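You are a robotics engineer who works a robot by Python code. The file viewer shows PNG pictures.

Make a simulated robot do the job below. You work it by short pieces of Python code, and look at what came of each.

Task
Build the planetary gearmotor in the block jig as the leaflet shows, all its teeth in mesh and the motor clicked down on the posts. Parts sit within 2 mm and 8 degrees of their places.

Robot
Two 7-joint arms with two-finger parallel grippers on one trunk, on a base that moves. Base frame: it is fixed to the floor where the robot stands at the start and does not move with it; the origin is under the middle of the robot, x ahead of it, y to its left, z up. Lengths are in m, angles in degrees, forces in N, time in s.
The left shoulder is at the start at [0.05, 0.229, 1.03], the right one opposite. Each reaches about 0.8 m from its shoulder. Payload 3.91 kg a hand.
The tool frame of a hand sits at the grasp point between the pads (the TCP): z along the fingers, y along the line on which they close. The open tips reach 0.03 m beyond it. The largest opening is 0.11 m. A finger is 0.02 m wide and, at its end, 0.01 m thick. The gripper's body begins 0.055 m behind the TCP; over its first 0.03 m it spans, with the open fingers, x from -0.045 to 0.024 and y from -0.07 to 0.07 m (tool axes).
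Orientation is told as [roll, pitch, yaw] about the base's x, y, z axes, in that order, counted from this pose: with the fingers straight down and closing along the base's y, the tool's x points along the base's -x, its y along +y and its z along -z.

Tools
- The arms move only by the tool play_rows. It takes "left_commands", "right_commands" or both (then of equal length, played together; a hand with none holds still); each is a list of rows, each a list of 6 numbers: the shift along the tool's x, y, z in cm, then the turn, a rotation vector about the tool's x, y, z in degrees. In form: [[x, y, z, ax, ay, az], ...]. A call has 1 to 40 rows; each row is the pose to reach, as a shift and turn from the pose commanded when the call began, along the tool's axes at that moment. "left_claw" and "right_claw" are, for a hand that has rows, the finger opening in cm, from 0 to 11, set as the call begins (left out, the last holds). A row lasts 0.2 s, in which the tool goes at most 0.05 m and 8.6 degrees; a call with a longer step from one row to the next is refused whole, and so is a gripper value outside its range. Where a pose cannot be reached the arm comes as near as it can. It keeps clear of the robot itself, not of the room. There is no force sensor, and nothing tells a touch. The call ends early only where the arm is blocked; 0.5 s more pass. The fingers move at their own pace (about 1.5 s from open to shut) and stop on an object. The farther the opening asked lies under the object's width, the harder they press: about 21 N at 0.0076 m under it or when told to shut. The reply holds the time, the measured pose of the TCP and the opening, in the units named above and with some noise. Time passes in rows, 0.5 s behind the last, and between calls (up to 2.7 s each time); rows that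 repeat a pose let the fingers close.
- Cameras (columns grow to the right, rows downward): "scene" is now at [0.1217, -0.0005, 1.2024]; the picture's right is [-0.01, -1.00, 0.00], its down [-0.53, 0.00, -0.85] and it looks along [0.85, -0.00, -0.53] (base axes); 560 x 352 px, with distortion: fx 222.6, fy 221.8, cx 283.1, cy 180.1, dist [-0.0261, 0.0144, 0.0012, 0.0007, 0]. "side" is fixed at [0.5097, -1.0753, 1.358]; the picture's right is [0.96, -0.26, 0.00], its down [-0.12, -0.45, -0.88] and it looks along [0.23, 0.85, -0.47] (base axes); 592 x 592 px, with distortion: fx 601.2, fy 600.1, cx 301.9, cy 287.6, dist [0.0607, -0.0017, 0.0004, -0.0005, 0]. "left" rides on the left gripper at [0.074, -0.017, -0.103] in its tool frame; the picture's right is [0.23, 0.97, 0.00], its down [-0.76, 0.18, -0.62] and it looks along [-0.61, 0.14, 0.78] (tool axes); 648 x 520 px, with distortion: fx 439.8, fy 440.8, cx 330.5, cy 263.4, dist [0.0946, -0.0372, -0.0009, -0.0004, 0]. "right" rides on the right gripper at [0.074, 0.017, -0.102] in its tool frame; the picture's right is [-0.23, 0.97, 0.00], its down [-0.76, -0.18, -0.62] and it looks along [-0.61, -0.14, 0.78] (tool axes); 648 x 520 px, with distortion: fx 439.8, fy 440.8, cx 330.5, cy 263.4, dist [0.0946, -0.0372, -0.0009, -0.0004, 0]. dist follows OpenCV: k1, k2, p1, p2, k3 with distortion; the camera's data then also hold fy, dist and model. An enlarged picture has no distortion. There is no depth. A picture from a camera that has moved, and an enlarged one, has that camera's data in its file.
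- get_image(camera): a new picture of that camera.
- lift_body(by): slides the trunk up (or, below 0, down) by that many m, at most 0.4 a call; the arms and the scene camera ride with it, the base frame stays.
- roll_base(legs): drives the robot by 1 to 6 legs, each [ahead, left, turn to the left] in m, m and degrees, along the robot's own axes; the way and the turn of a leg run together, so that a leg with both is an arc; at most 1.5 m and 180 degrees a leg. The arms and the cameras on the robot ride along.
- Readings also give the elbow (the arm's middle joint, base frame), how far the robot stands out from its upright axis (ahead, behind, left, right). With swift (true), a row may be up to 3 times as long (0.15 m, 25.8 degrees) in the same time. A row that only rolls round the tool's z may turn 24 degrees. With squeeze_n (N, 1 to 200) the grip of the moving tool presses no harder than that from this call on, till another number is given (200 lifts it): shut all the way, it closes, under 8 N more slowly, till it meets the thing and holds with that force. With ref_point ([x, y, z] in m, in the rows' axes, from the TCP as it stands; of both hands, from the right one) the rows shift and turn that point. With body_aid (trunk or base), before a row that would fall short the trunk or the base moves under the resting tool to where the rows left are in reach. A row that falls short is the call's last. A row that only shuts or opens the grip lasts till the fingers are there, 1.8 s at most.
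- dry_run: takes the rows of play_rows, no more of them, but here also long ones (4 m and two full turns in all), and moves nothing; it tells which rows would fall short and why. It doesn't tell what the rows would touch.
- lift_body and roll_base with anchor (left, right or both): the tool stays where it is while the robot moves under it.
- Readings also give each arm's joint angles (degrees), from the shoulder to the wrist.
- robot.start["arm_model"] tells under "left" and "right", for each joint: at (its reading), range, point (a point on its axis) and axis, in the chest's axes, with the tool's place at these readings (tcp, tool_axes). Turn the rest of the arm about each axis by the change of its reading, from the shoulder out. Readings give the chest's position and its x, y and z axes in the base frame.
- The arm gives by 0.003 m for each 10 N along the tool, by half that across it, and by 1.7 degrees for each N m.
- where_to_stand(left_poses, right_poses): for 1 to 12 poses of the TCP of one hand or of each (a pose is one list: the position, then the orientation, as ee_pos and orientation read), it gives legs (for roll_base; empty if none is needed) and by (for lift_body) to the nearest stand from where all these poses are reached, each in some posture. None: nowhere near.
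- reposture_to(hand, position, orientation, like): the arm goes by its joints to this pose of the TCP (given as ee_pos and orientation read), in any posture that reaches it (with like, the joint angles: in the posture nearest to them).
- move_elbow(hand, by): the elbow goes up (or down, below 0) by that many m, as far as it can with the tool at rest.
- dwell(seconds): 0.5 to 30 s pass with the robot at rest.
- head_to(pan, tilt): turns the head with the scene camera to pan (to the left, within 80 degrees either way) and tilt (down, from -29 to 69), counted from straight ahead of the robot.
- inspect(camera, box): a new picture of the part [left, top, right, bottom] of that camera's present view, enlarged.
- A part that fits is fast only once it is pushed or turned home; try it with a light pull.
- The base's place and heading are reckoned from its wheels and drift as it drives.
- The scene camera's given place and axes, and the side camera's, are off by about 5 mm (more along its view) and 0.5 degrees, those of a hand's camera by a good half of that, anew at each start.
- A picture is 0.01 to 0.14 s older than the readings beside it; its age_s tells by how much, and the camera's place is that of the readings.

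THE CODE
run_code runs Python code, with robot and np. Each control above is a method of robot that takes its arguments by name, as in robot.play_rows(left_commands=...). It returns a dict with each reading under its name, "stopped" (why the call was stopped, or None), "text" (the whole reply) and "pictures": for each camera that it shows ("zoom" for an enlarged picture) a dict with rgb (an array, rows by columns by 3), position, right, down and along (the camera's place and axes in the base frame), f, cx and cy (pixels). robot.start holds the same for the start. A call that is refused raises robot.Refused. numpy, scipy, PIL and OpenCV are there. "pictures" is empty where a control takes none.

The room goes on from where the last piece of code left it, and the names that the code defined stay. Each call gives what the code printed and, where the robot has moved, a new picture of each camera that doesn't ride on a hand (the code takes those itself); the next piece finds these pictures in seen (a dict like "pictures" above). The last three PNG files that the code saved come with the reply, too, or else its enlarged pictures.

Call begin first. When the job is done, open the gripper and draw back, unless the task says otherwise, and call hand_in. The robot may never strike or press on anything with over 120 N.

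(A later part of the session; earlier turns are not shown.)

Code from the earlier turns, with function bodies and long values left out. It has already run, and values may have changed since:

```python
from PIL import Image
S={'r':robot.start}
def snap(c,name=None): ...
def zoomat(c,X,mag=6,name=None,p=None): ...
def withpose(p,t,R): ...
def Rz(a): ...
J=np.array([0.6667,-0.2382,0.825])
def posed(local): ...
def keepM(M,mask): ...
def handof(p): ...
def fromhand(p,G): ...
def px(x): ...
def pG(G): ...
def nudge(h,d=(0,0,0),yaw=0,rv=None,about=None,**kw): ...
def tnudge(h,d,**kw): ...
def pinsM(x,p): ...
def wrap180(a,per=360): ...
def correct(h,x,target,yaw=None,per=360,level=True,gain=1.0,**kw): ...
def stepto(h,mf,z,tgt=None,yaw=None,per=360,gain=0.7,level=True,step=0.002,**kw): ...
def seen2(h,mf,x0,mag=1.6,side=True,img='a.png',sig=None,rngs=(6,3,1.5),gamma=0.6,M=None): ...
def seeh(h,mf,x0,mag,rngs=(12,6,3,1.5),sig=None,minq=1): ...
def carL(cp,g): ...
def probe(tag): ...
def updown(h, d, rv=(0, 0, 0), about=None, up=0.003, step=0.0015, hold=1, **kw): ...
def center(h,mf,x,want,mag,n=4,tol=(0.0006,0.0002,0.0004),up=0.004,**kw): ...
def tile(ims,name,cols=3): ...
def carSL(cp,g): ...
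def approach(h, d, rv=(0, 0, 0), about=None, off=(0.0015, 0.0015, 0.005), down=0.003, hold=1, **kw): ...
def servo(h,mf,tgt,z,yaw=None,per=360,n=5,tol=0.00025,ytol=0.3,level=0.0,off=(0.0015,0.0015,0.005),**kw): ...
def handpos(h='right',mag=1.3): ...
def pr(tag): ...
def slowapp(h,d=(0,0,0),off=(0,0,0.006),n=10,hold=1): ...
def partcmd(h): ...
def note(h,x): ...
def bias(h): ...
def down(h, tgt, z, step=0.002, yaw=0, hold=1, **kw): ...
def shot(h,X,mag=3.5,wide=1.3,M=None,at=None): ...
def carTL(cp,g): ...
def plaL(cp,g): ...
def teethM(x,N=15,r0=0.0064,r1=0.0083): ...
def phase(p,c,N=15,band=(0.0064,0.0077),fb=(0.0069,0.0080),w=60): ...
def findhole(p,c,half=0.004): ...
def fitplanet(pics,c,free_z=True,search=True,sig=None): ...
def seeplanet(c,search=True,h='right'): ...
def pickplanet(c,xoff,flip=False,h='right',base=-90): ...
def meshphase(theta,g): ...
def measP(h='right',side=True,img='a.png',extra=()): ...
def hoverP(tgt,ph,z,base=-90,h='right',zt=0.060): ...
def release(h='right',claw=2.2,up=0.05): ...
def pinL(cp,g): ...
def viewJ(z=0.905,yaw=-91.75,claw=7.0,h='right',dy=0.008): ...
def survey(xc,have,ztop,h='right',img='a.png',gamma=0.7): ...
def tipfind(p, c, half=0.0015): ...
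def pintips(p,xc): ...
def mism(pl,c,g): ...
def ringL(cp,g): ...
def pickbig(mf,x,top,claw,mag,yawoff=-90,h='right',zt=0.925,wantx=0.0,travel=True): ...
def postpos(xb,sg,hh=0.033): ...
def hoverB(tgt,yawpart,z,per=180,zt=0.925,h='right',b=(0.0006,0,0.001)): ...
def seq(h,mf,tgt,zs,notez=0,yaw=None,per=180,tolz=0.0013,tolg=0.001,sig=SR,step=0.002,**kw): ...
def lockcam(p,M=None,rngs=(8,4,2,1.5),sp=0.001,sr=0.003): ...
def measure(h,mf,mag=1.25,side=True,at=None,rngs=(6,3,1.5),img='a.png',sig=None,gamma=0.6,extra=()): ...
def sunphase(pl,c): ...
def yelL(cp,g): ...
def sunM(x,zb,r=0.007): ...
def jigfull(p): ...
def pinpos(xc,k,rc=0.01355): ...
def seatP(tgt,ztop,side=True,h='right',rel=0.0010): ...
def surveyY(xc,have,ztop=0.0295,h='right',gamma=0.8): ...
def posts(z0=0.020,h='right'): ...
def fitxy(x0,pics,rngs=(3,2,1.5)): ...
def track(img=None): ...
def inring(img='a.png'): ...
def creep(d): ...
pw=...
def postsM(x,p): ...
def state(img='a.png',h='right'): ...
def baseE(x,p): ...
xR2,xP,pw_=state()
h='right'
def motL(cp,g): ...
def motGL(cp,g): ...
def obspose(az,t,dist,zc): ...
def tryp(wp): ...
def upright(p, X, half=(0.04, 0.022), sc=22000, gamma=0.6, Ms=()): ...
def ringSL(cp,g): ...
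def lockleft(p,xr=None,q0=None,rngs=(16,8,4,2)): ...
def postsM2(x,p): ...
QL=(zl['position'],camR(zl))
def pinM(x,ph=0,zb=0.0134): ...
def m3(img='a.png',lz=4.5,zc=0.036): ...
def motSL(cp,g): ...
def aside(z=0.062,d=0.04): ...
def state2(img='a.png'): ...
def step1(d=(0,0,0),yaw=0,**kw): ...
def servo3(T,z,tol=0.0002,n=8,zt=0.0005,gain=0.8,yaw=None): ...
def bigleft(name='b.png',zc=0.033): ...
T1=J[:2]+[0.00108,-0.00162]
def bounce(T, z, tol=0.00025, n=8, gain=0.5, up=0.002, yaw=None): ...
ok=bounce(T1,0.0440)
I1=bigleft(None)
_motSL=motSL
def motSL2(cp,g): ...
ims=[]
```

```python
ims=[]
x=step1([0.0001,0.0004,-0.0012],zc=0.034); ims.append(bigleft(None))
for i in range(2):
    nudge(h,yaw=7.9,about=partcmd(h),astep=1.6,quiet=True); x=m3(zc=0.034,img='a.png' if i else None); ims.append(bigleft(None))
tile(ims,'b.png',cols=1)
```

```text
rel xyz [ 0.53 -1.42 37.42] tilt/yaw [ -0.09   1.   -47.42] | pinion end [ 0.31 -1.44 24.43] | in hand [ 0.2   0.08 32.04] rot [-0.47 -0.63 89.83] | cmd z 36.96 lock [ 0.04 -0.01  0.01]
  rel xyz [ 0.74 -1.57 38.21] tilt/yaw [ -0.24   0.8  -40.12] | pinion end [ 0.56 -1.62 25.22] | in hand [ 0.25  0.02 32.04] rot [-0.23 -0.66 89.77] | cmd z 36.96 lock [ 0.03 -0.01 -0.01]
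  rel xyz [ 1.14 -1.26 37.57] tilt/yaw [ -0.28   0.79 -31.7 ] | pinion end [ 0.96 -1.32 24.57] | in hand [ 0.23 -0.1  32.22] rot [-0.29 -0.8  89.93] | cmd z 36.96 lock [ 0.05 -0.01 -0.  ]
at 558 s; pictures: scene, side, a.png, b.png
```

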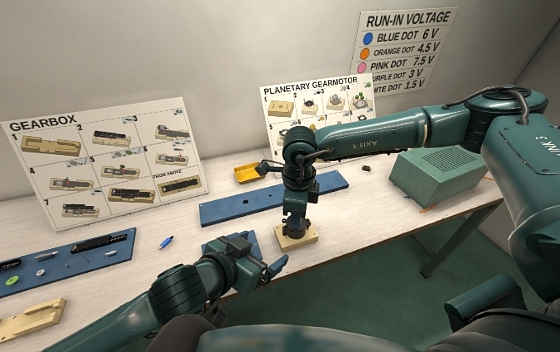

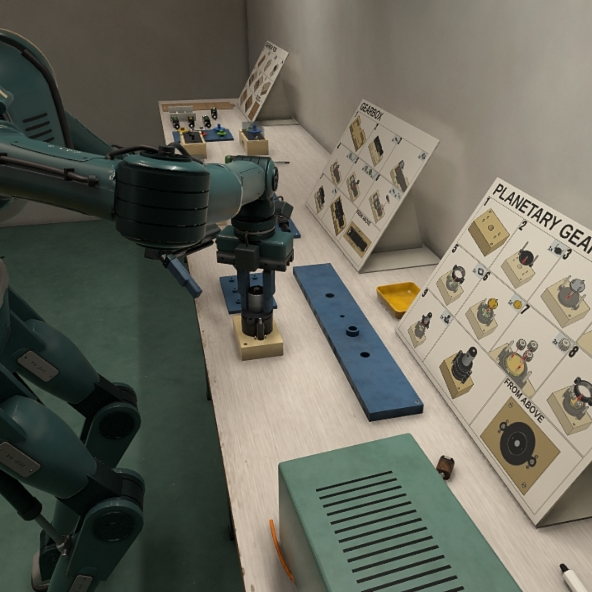

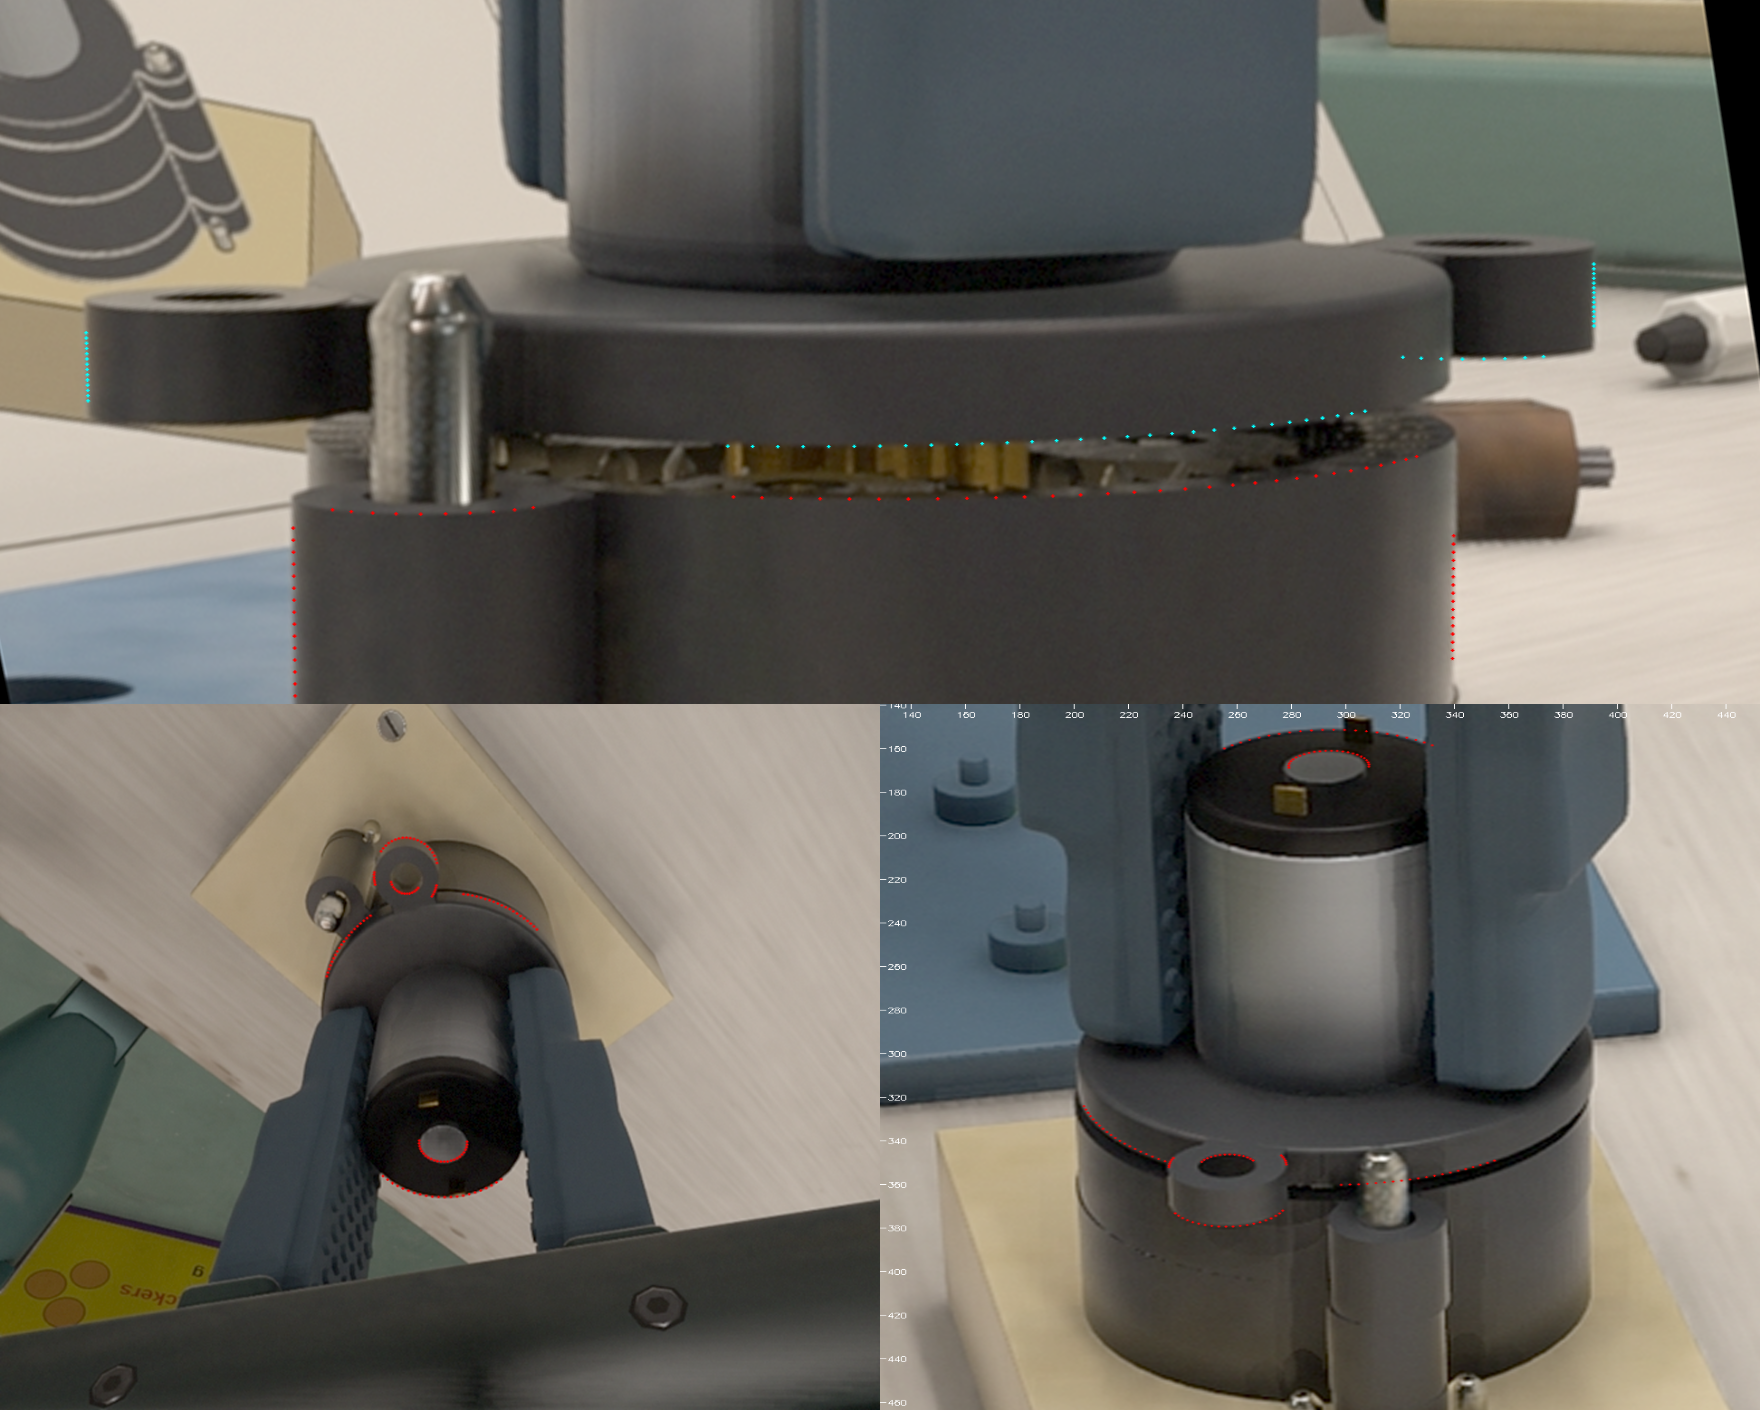

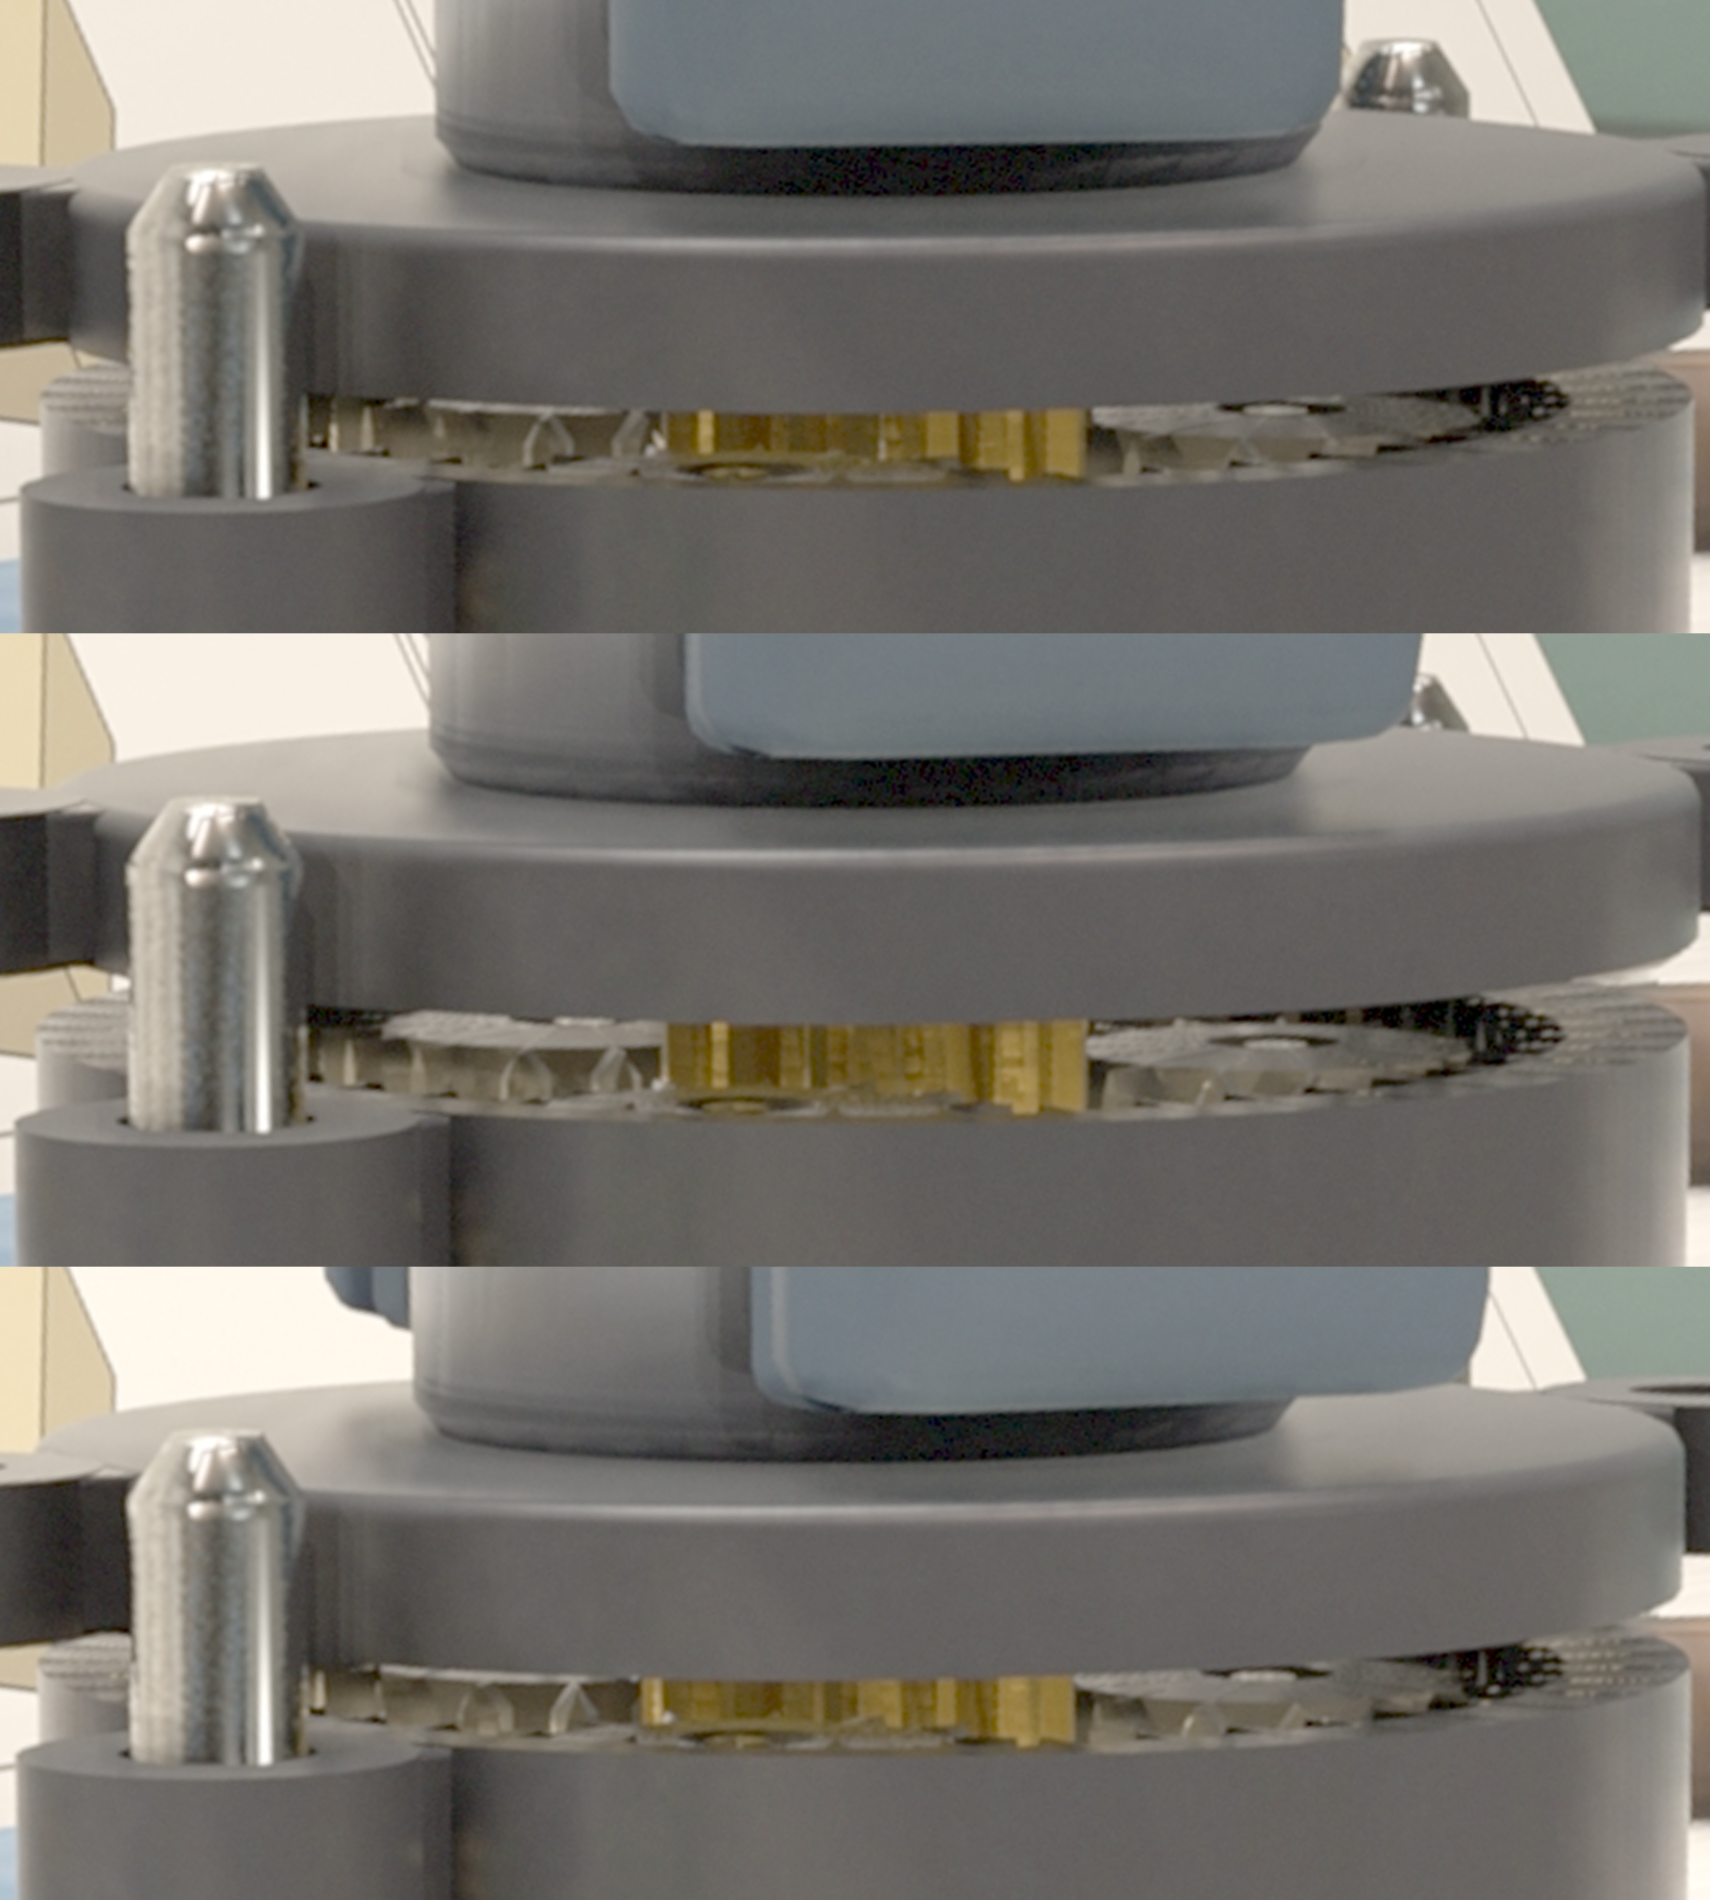

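```python
TP=J[:2]+[0.0005,-0.0008]
for i in range(3):
    e=TP-S['x'][:2]
    if np.hypot(*e)<0.0003: break
    x=step1(np.r_[e*0.6,0.0004 if i%2==0 else -0.0004],zc=0.034)
ims=[]
for dz in (0.002,0.002,0.002,0.002):
    x=step1([0,0,dz],zc=0.034); ims.append(bigleft(None))
tile(ims[1:],'b.png',cols=1)
```

```text
rel xyz [ 0.11 -1.05 38.12] tilt/yaw [ -0.38   0.5  -31.9 ] | pinion end [-0.   -1.14 25.12] | in hand [ 0.26  0.05 32.2 ] rot [ 0.03 -0.78 89.76] | cmd z 37.36 lock [ 0.05 -0.01 -0.  ]
  rel xyz [ 0.2  -1.12 38.3 ] tilt/yaw [ -0.36   0.58 -31.9 ] | pinion end [ 0.06 -1.2  25.3 ] | in hand [ 0.21  0.04 32.19] rot [-0.06 -0.78 89.77] | cmd z 36.96 lock [ 0.04  0.   -0.01]
  rel xyz [ 0.28 -1.11 38.33] tilt/yaw [ -0.31   0.55 -31.95] | pinion end [ 0.16 -1.18 25.33] | in hand [ 0.26  0.02 32.21] rot [-0.04 -0.76 89.74] | cmd z 37.36 lock [ 0.05 -0.01 -0.01]
  rel xyz [ 0.44 -0.78 39.88] tilt/yaw [ -0.15   0.9  -32.25] | pinion end [ 0.23 -0.81 26.88] | in hand [ 0.33 -0.09 32.24] rot [-0.3  -0.29 89.38] | cmd z 39.36 lock [ 0.03  0.01 -0.  ]
  rel xyz [ 0.31 -1.22 42.66] tilt/yaw [ -0.14   0.59 -32.1 ] | pinion end [ 0.18 -1.25 29.66] | in hand [ 0.38  0.01 32.19] rot [-0.16 -0.59 89.56] | cmd z 41.36 lock [ 0.03  0.   -0.  ]
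  rel xyz [ 0.37 -1.31 44.57] tilt/yaw [ -0.18   0.46 -32.22] | pinion end [ 0.26 -1.35 31.57] | in hand [ 0.45  0.07 32.18] rot [ 0.01 -0.69 89.46] | cmd z 43.36 lock [ 0.02  0.   -0.01]
  rel xyz [ 0.38 -1.3  46.37] tilt/yaw [ -0.14   0.52 -32.22] | pinion end [ 0.26 -1.33 33.38] | in hand [ 0.45  0.03 32.16] rot [-0.09 -0.65 89.45] | cmd z 45.36 lock [ 0.02  0.01 -0.01]
at 561 s; pictures: scene, side, b.png
```

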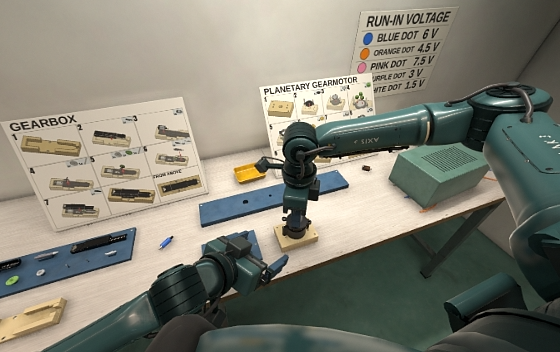

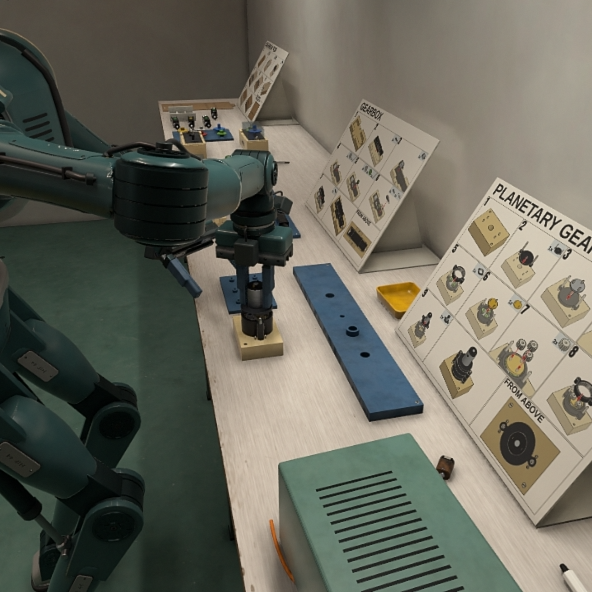

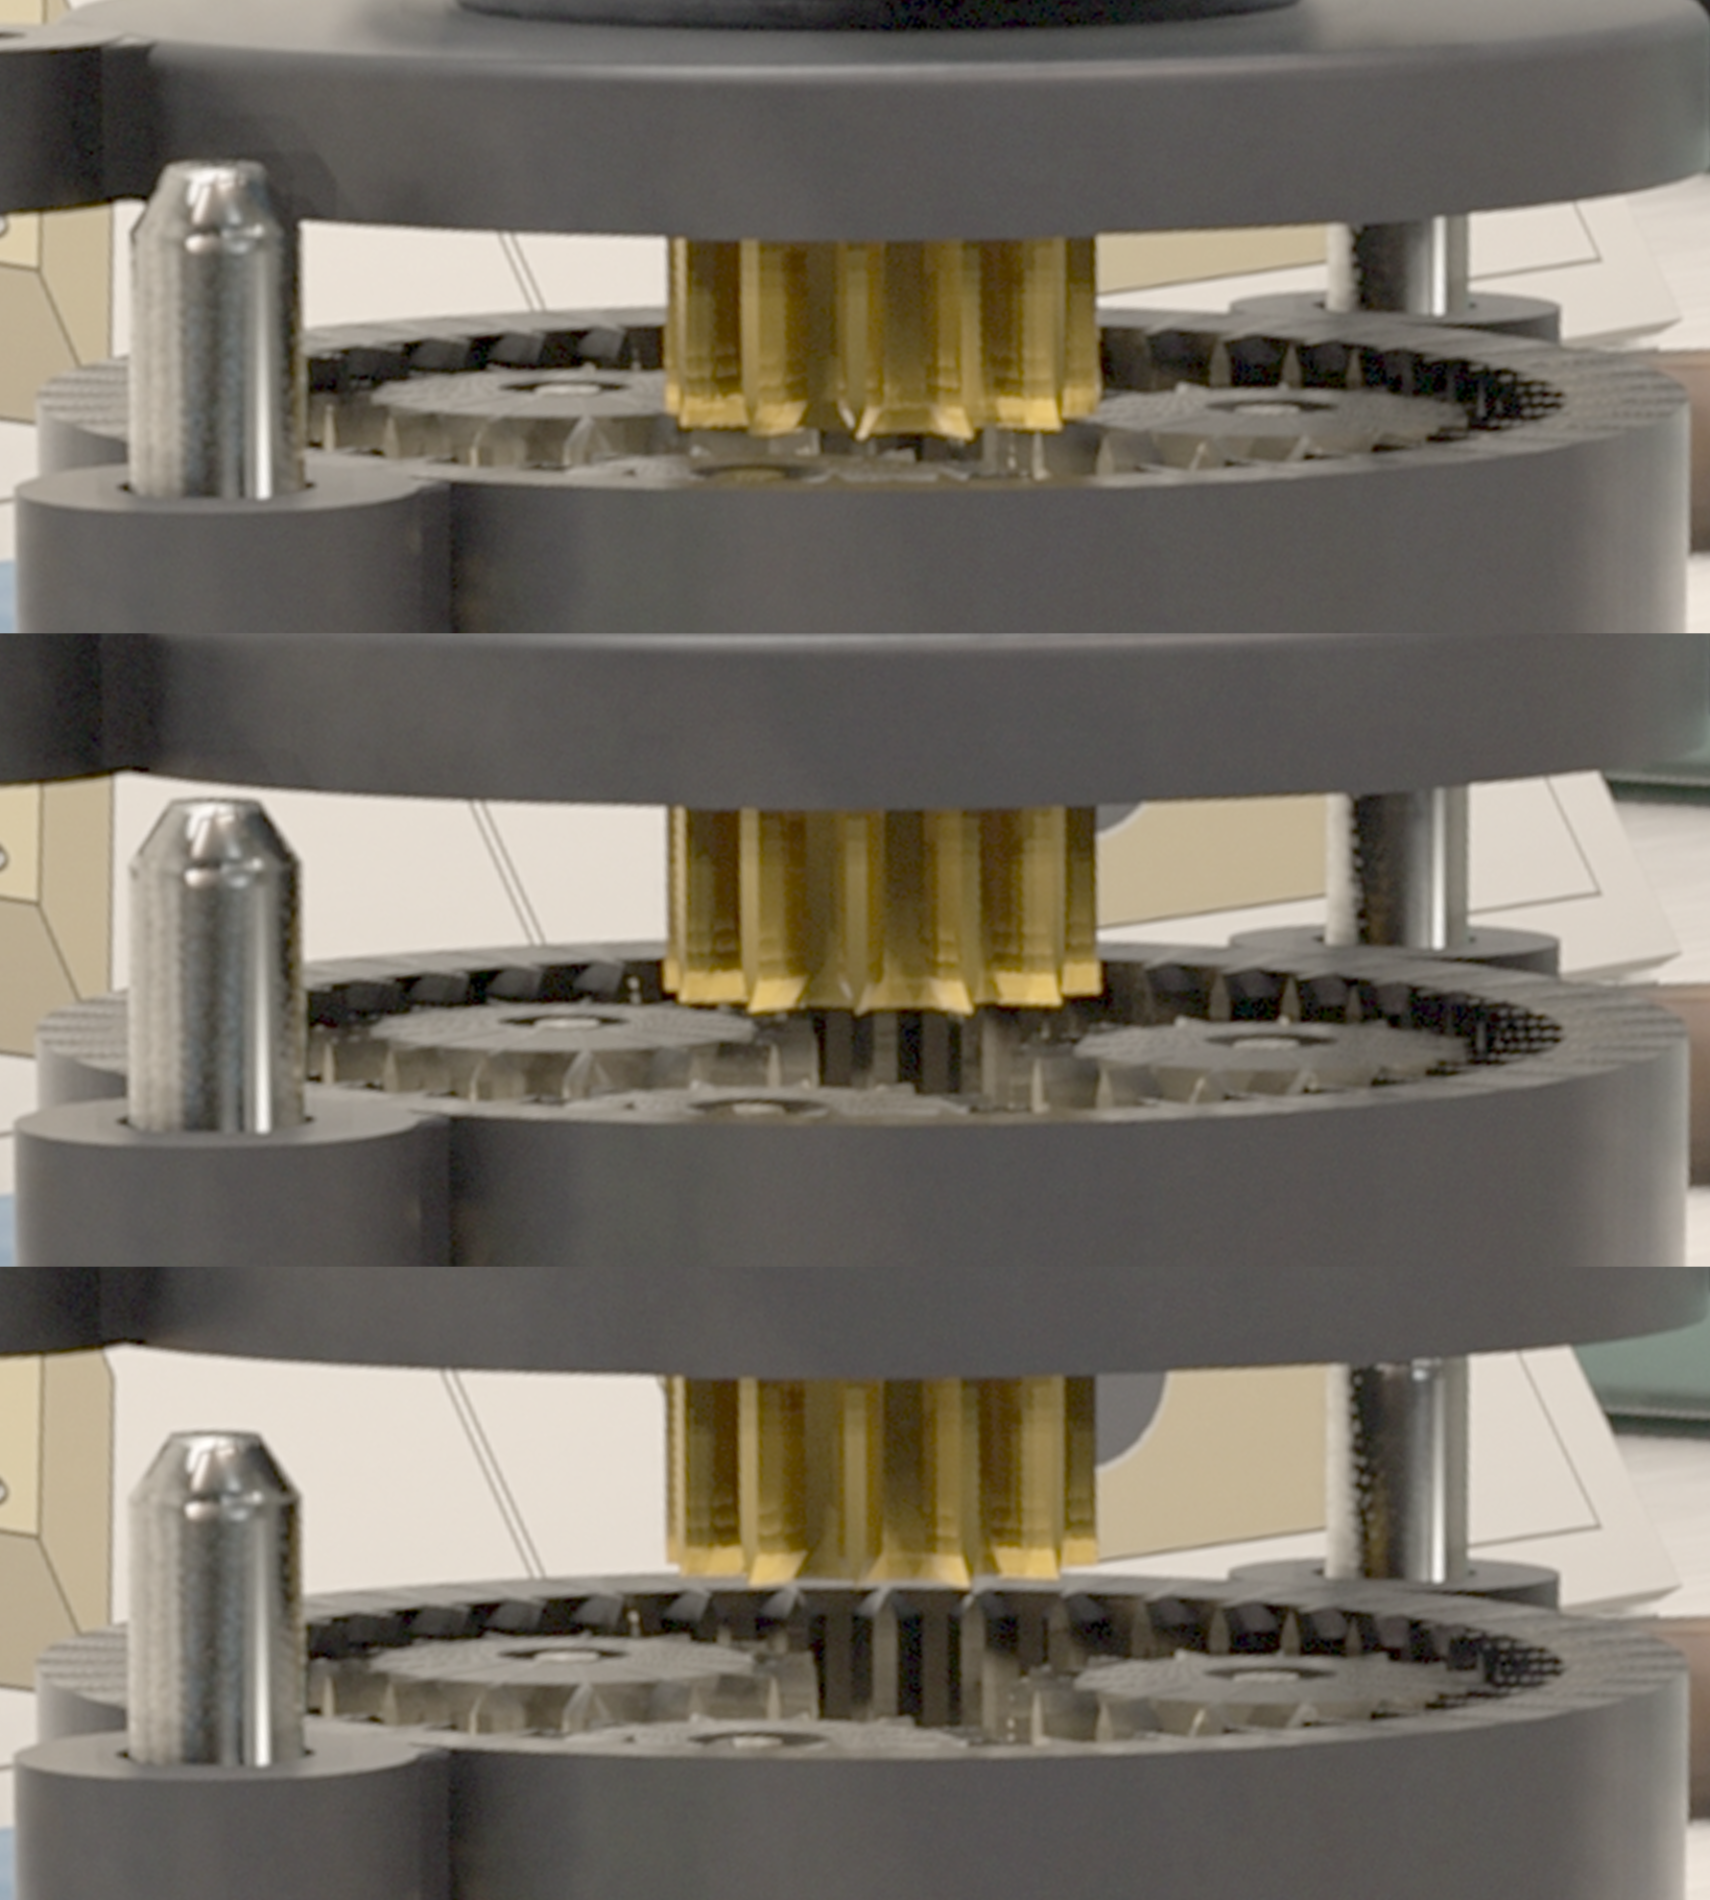

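```python
nudge(h,[0,0,0.018],step=0.005,quiet=True)
nudge(h,yaw=30.2,about=partcmd(h),astep=5,quiet=True)
aside(z=0.066,d=0.036)
for k in range(3):
    v=Rz(3.5)@np.r_[pw[k][:2]-xR2[:2]-[0.0003,-0.0004],0]; pw[k]=np.r_[xR2[:2]+v[:2],pw[k][2:]]
xr,out=state2()
bigleft('b.png')
```

```text
ring xyz [ 0.87 -1.07 30.47] tilt/yaw [-0.    0.   -0.75] planets [[14.47, -3.13], [-4.02, 11.63], [-7.65, -11.68]] ph [np.float64(-11.0), np.float64(7.8), np.float64(11.0)]
centre [ 0.93 -1.06] radii [13.75 13.61 13.6 ] angles [-8.6 -9.  -8.8] ring mismatch [-0.4 -6.3 -2.7] pinion phases (unwrapped, about ring centre) [-35.7 -29.9 -33.5]
at 566 s; pictures: scene, side, a.png, b.png
```

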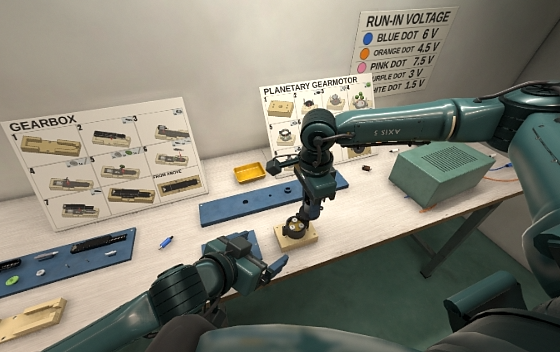

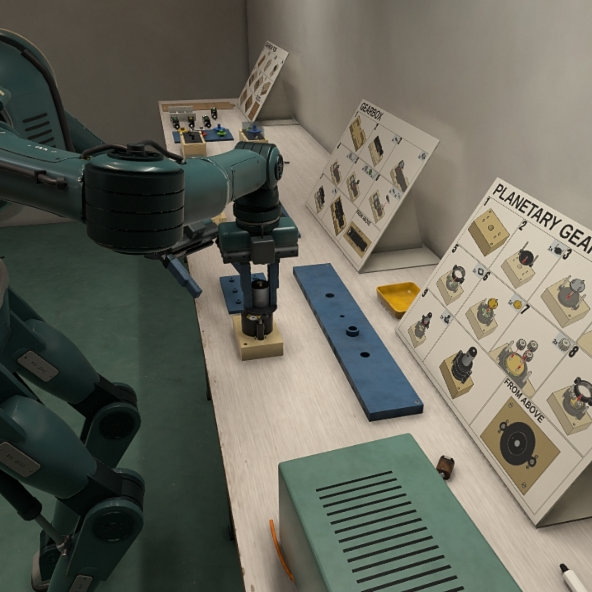

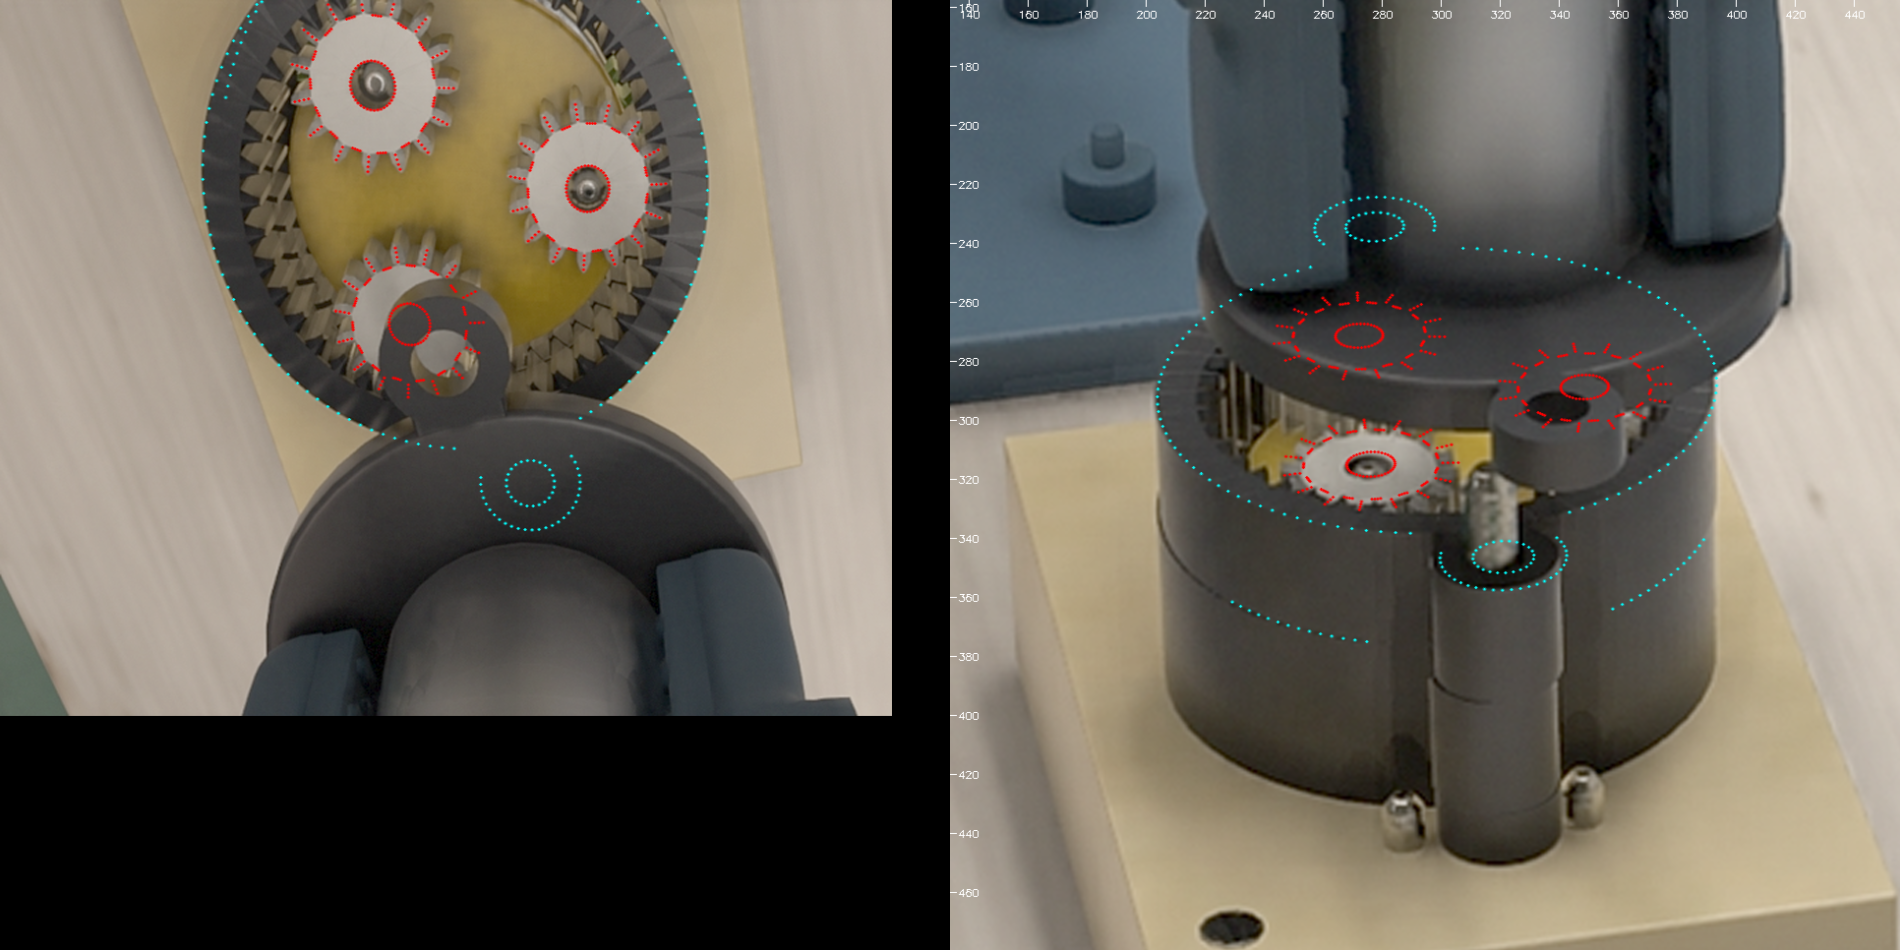

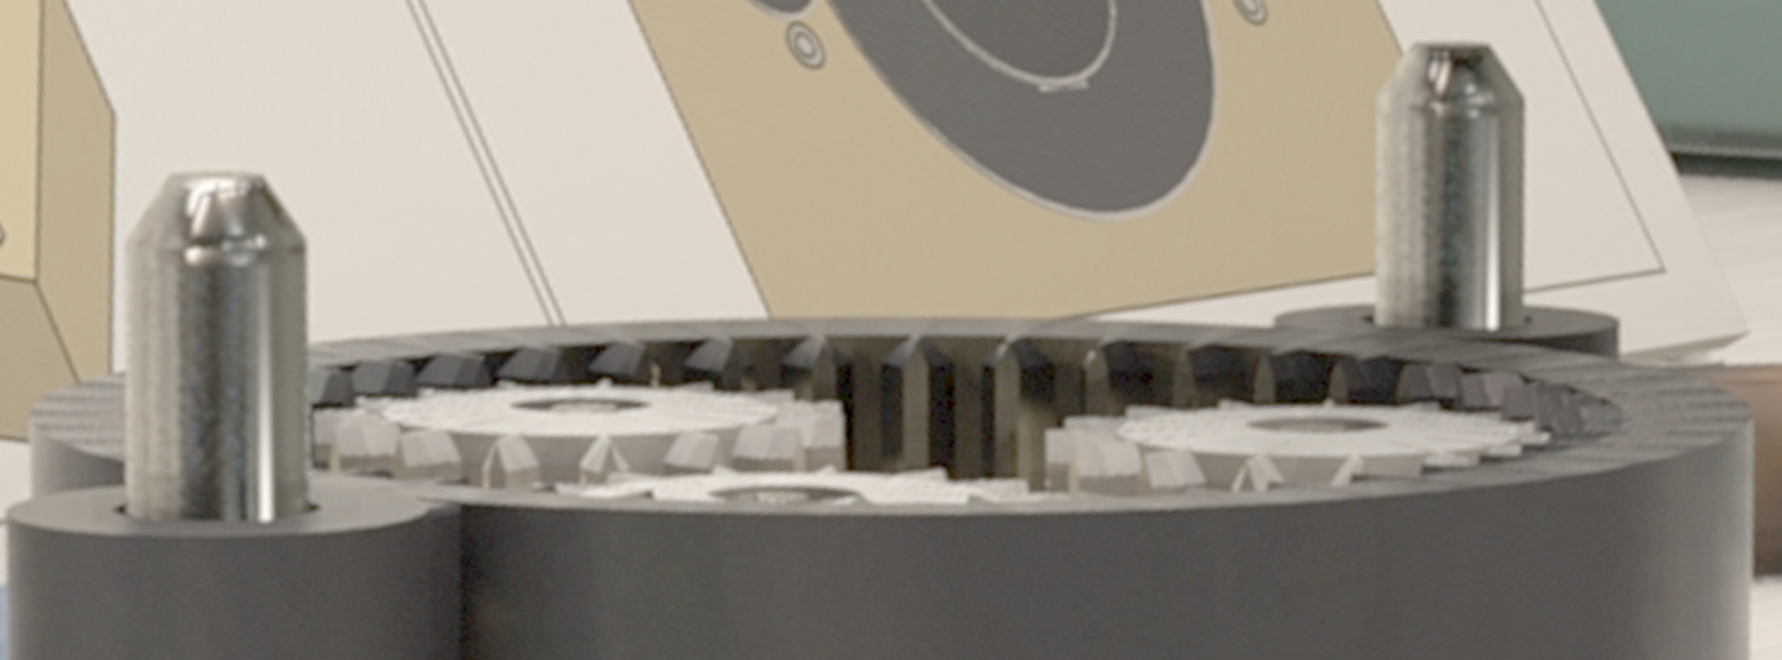

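```python
def motSL3(cp,g):
    M=_motSL(cp,g); k=np.ones(len(M[0]),bool); k[-8:]=False
    return keepM(M,k)
motSM=posed(motSL3)
T2=J[:2]+[0.00062,-0.0009]
hoverB(T2,-1.75,0.052,per=360,zt=0.922,b=(0.0008,0.0002,0.001))
x=m3(img=None,zc=0.04)
ok=bounce(T2,0.0475,yaw=-1.75,gain=0.6); print(ok)
x=m3(zc=0.038)
```

```text
rel xyz [ 0.43 -0.8  52.62] tilt/yaw [-0.19  1.01 -1.04] | pinion end [ 0.2  -0.85 39.62] | in hand [ 0.65 -0.34 31.77] rot [-0.87 -0.12 90.34] | cmd z 51.00 lock [ 0.03  0.   -0.01]
  rel xyz [ 0.64 -1.31 49.69] tilt/yaw [-0.22  0.99 -1.93] | pinion end [ 0.41 -1.36 36.69] | in hand [ 0.35 -0.33 32.  ] rot [-0.86 -0.13 89.95] | cmd z 48.44 lock [ 0.03  0.01 -0.01]
  rel xyz [ 1.13 -0.42 49.41] tilt/yaw [-0.02  0.64 -2.  ] | pinion end [ 0.98 -0.43 36.41] | in hand [ 0.23 -0.27 32.45] rot [-0.51  0.08 89.9 ] | cmd z 47.34 lock [ 0.02  0.01 -0.01]
  rel xyz [ 0.71 -1.29 47.78] tilt/yaw [-0.18  0.9  -1.88] | pinion end [ 0.51 -1.33 34.78] | in hand [ 0.4  -0.32 31.88] rot [-0.81 -0.13 89.96] | cmd z 46.39 lock [ 0.03  0.01 -0.01]
  rel xyz [ 0.88 -1.39 47.36] tilt/yaw [-0.17  0.67 -1.96] | pinion end [ 0.73 -1.43 34.36] | in hand [ 0.28 -0.25 32.16] rot [-0.59 -0.12 89.92] | cmd z 46.25 lock [ 0.02  0.   -0.02]
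  rel xyz [-0.   -1.05 47.6 ] tilt/yaw [-0.21  1.05 -1.7 ] | pinion end [-0.24 -1.1  34.6 ] | in hand [ 0.52 -0.41 31.88] rot [-0.9  -0.13 90.22] | cmd z 46.32 lock [ 0.03  0.01 -0.01]
  rel xyz [ 0.6  -0.42 47.09] tilt/yaw [-0.19  0.56 -2.02] | pinion end [ 0.48 -0.46 34.09] | in hand [ 0.17 -0.19 32.37] rot [-0.45 -0.11 89.84] | cmd z 46.27 lock [ 0.03  0.01 -0.01]
  rel xyz [ 0.23 -1.22 46.9 ] tilt/yaw [-0.21  1.05 -1.85] | pinion end [-0.01 -1.26 33.9 ] | in hand [ 0.45 -0.38 31.82] rot [-0.88 -0.13 90.07] | cmd z 46.48 lock [ 0.02  0.01 -0.01]
  rel xyz [ 0.53 -1.45 47.61] tilt/yaw [-0.2   0.74 -1.96] | pinion end [ 0.36 -1.5  34.61] | in hand [ 0.23 -0.27 32.29] rot [-0.59 -0.12 89.93] | cmd z 46.78 lock [ 0.02  0.   -0.01]
False
  rel xyz [ 0.47 -1.3  47.52] tilt/yaw [-0.2   1.03 -1.81] | pinion end [ 0.24 -1.35 34.52] | in hand [ 0.45 -0.38 31.81] rot [-0.88 -0.13 90.07] | cmd z 46.78 lock [ 0.02 -0.   -0.02]
at 576 s; pictures: scene, side, a.png
```

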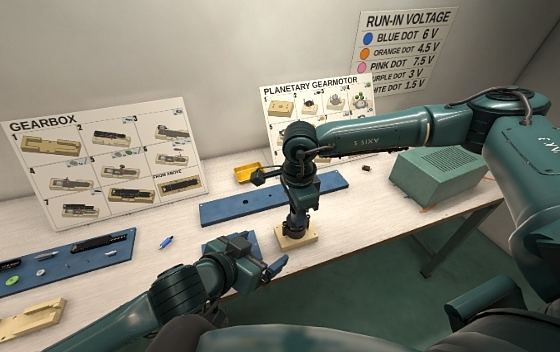

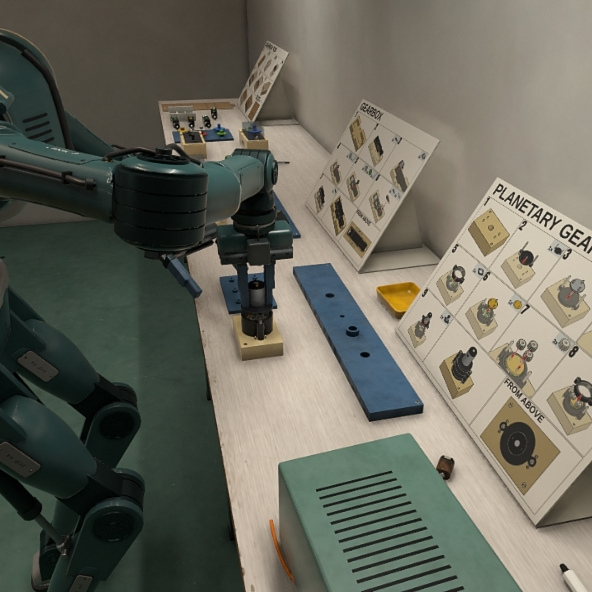

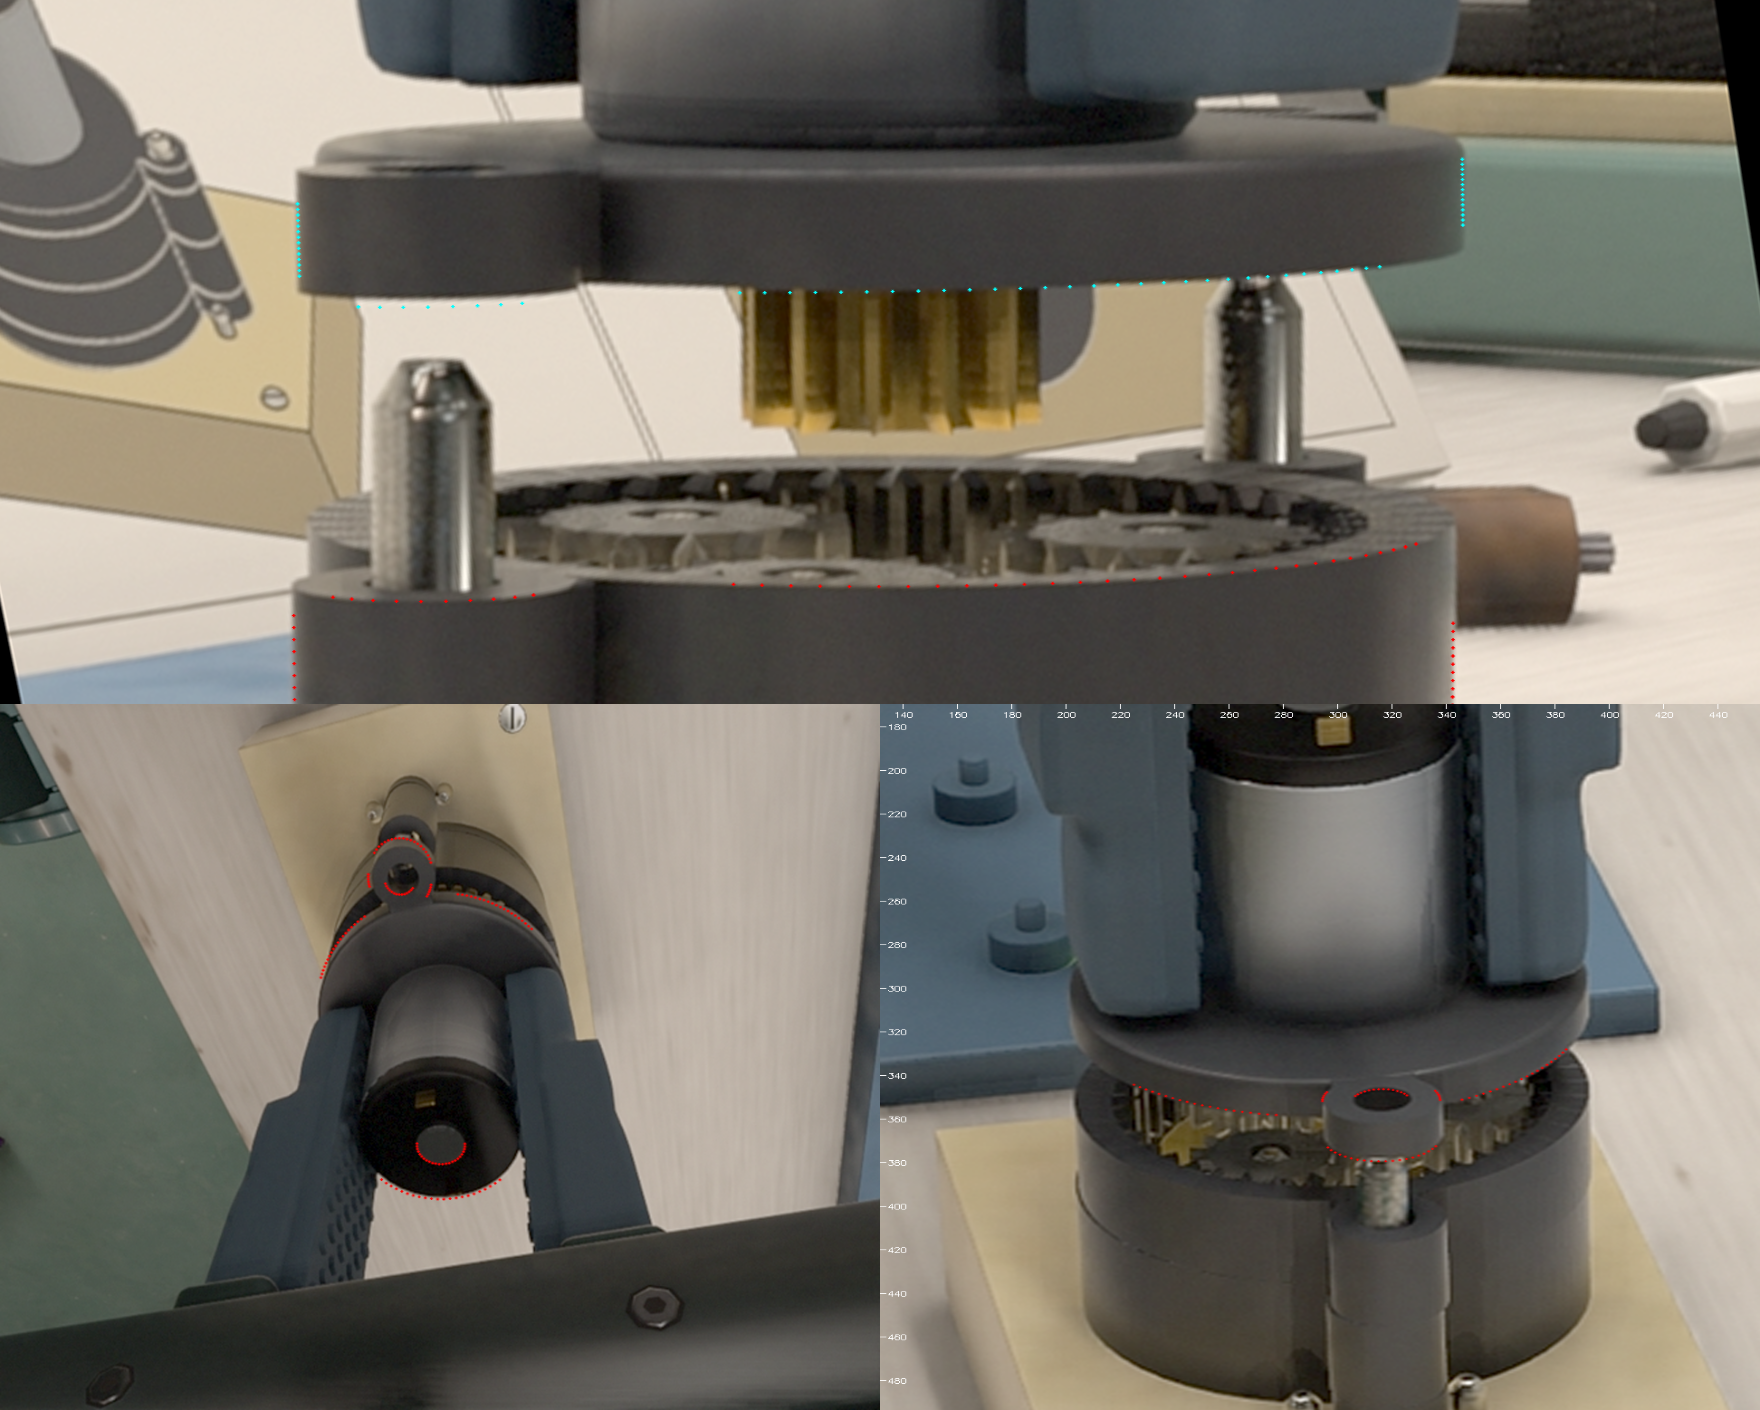

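```python
ims=[]
for d in ([0.0001,0.0002,-0.0022],[0,0,-0.002],[0,0,-0.0017],[0,0,-0.0017]):
    x=step1(d,img='a.png',zc=0.036); ims.append(bigleft(None,0.035)); lag=(x[2]-partcmd(h)[2])*1000; print('   z offset %.2f'%lag)
    if lag>2.0: break
tile(ims[-3:],'b.png',cols=1)
```

```text
rel xyz [ 1.75 -1.39 45.08] tilt/yaw [-0.18  0.69 -2.02] | pinion end [ 1.59 -1.43 32.08] | in hand [ 0.18 -0.23 32.45] rot [-0.48 -0.11 89.86] | cmd z 44.58 lock [0.03 0.01 0.  ]
   z offset 0.51
  rel xyz [ 0.7  -0.97 43.69] tilt/yaw [-0.19  0.67 -1.92] | pinion end [ 0.54 -1.01 30.69] | in hand [ 0.16 -0.23 32.41] rot [-0.44 -0.12 89.94] | cmd z 42.58 lock [ 0.03  0.01 -0.01]
   z offset 1.12
  rel xyz [ 0.64 -0.79 41.77] tilt/yaw [-0.15  0.43 -2.1 ] | pinion end [ 0.55 -0.82 28.77] | in hand [ 0.19 -0.06 32.42] rot [-0.27 -0.11 89.72] | cmd z 40.88 lock [0.04 0.01 0.04]
   z offset 0.89
  rel xyz [ 0.5  -0.68 39.83] tilt/yaw [-0.2   0.69 -1.71] | pinion end [ 0.34 -0.73 26.83] | in hand [ 0.22 -0.27 32.4 ] rot [-0.49 -0.12 90.12] | cmd z 39.18 lock [0.03 0.   0.04]
   z offset 0.65
at 578 s; pictures: scene, side, a.png, b.png
```

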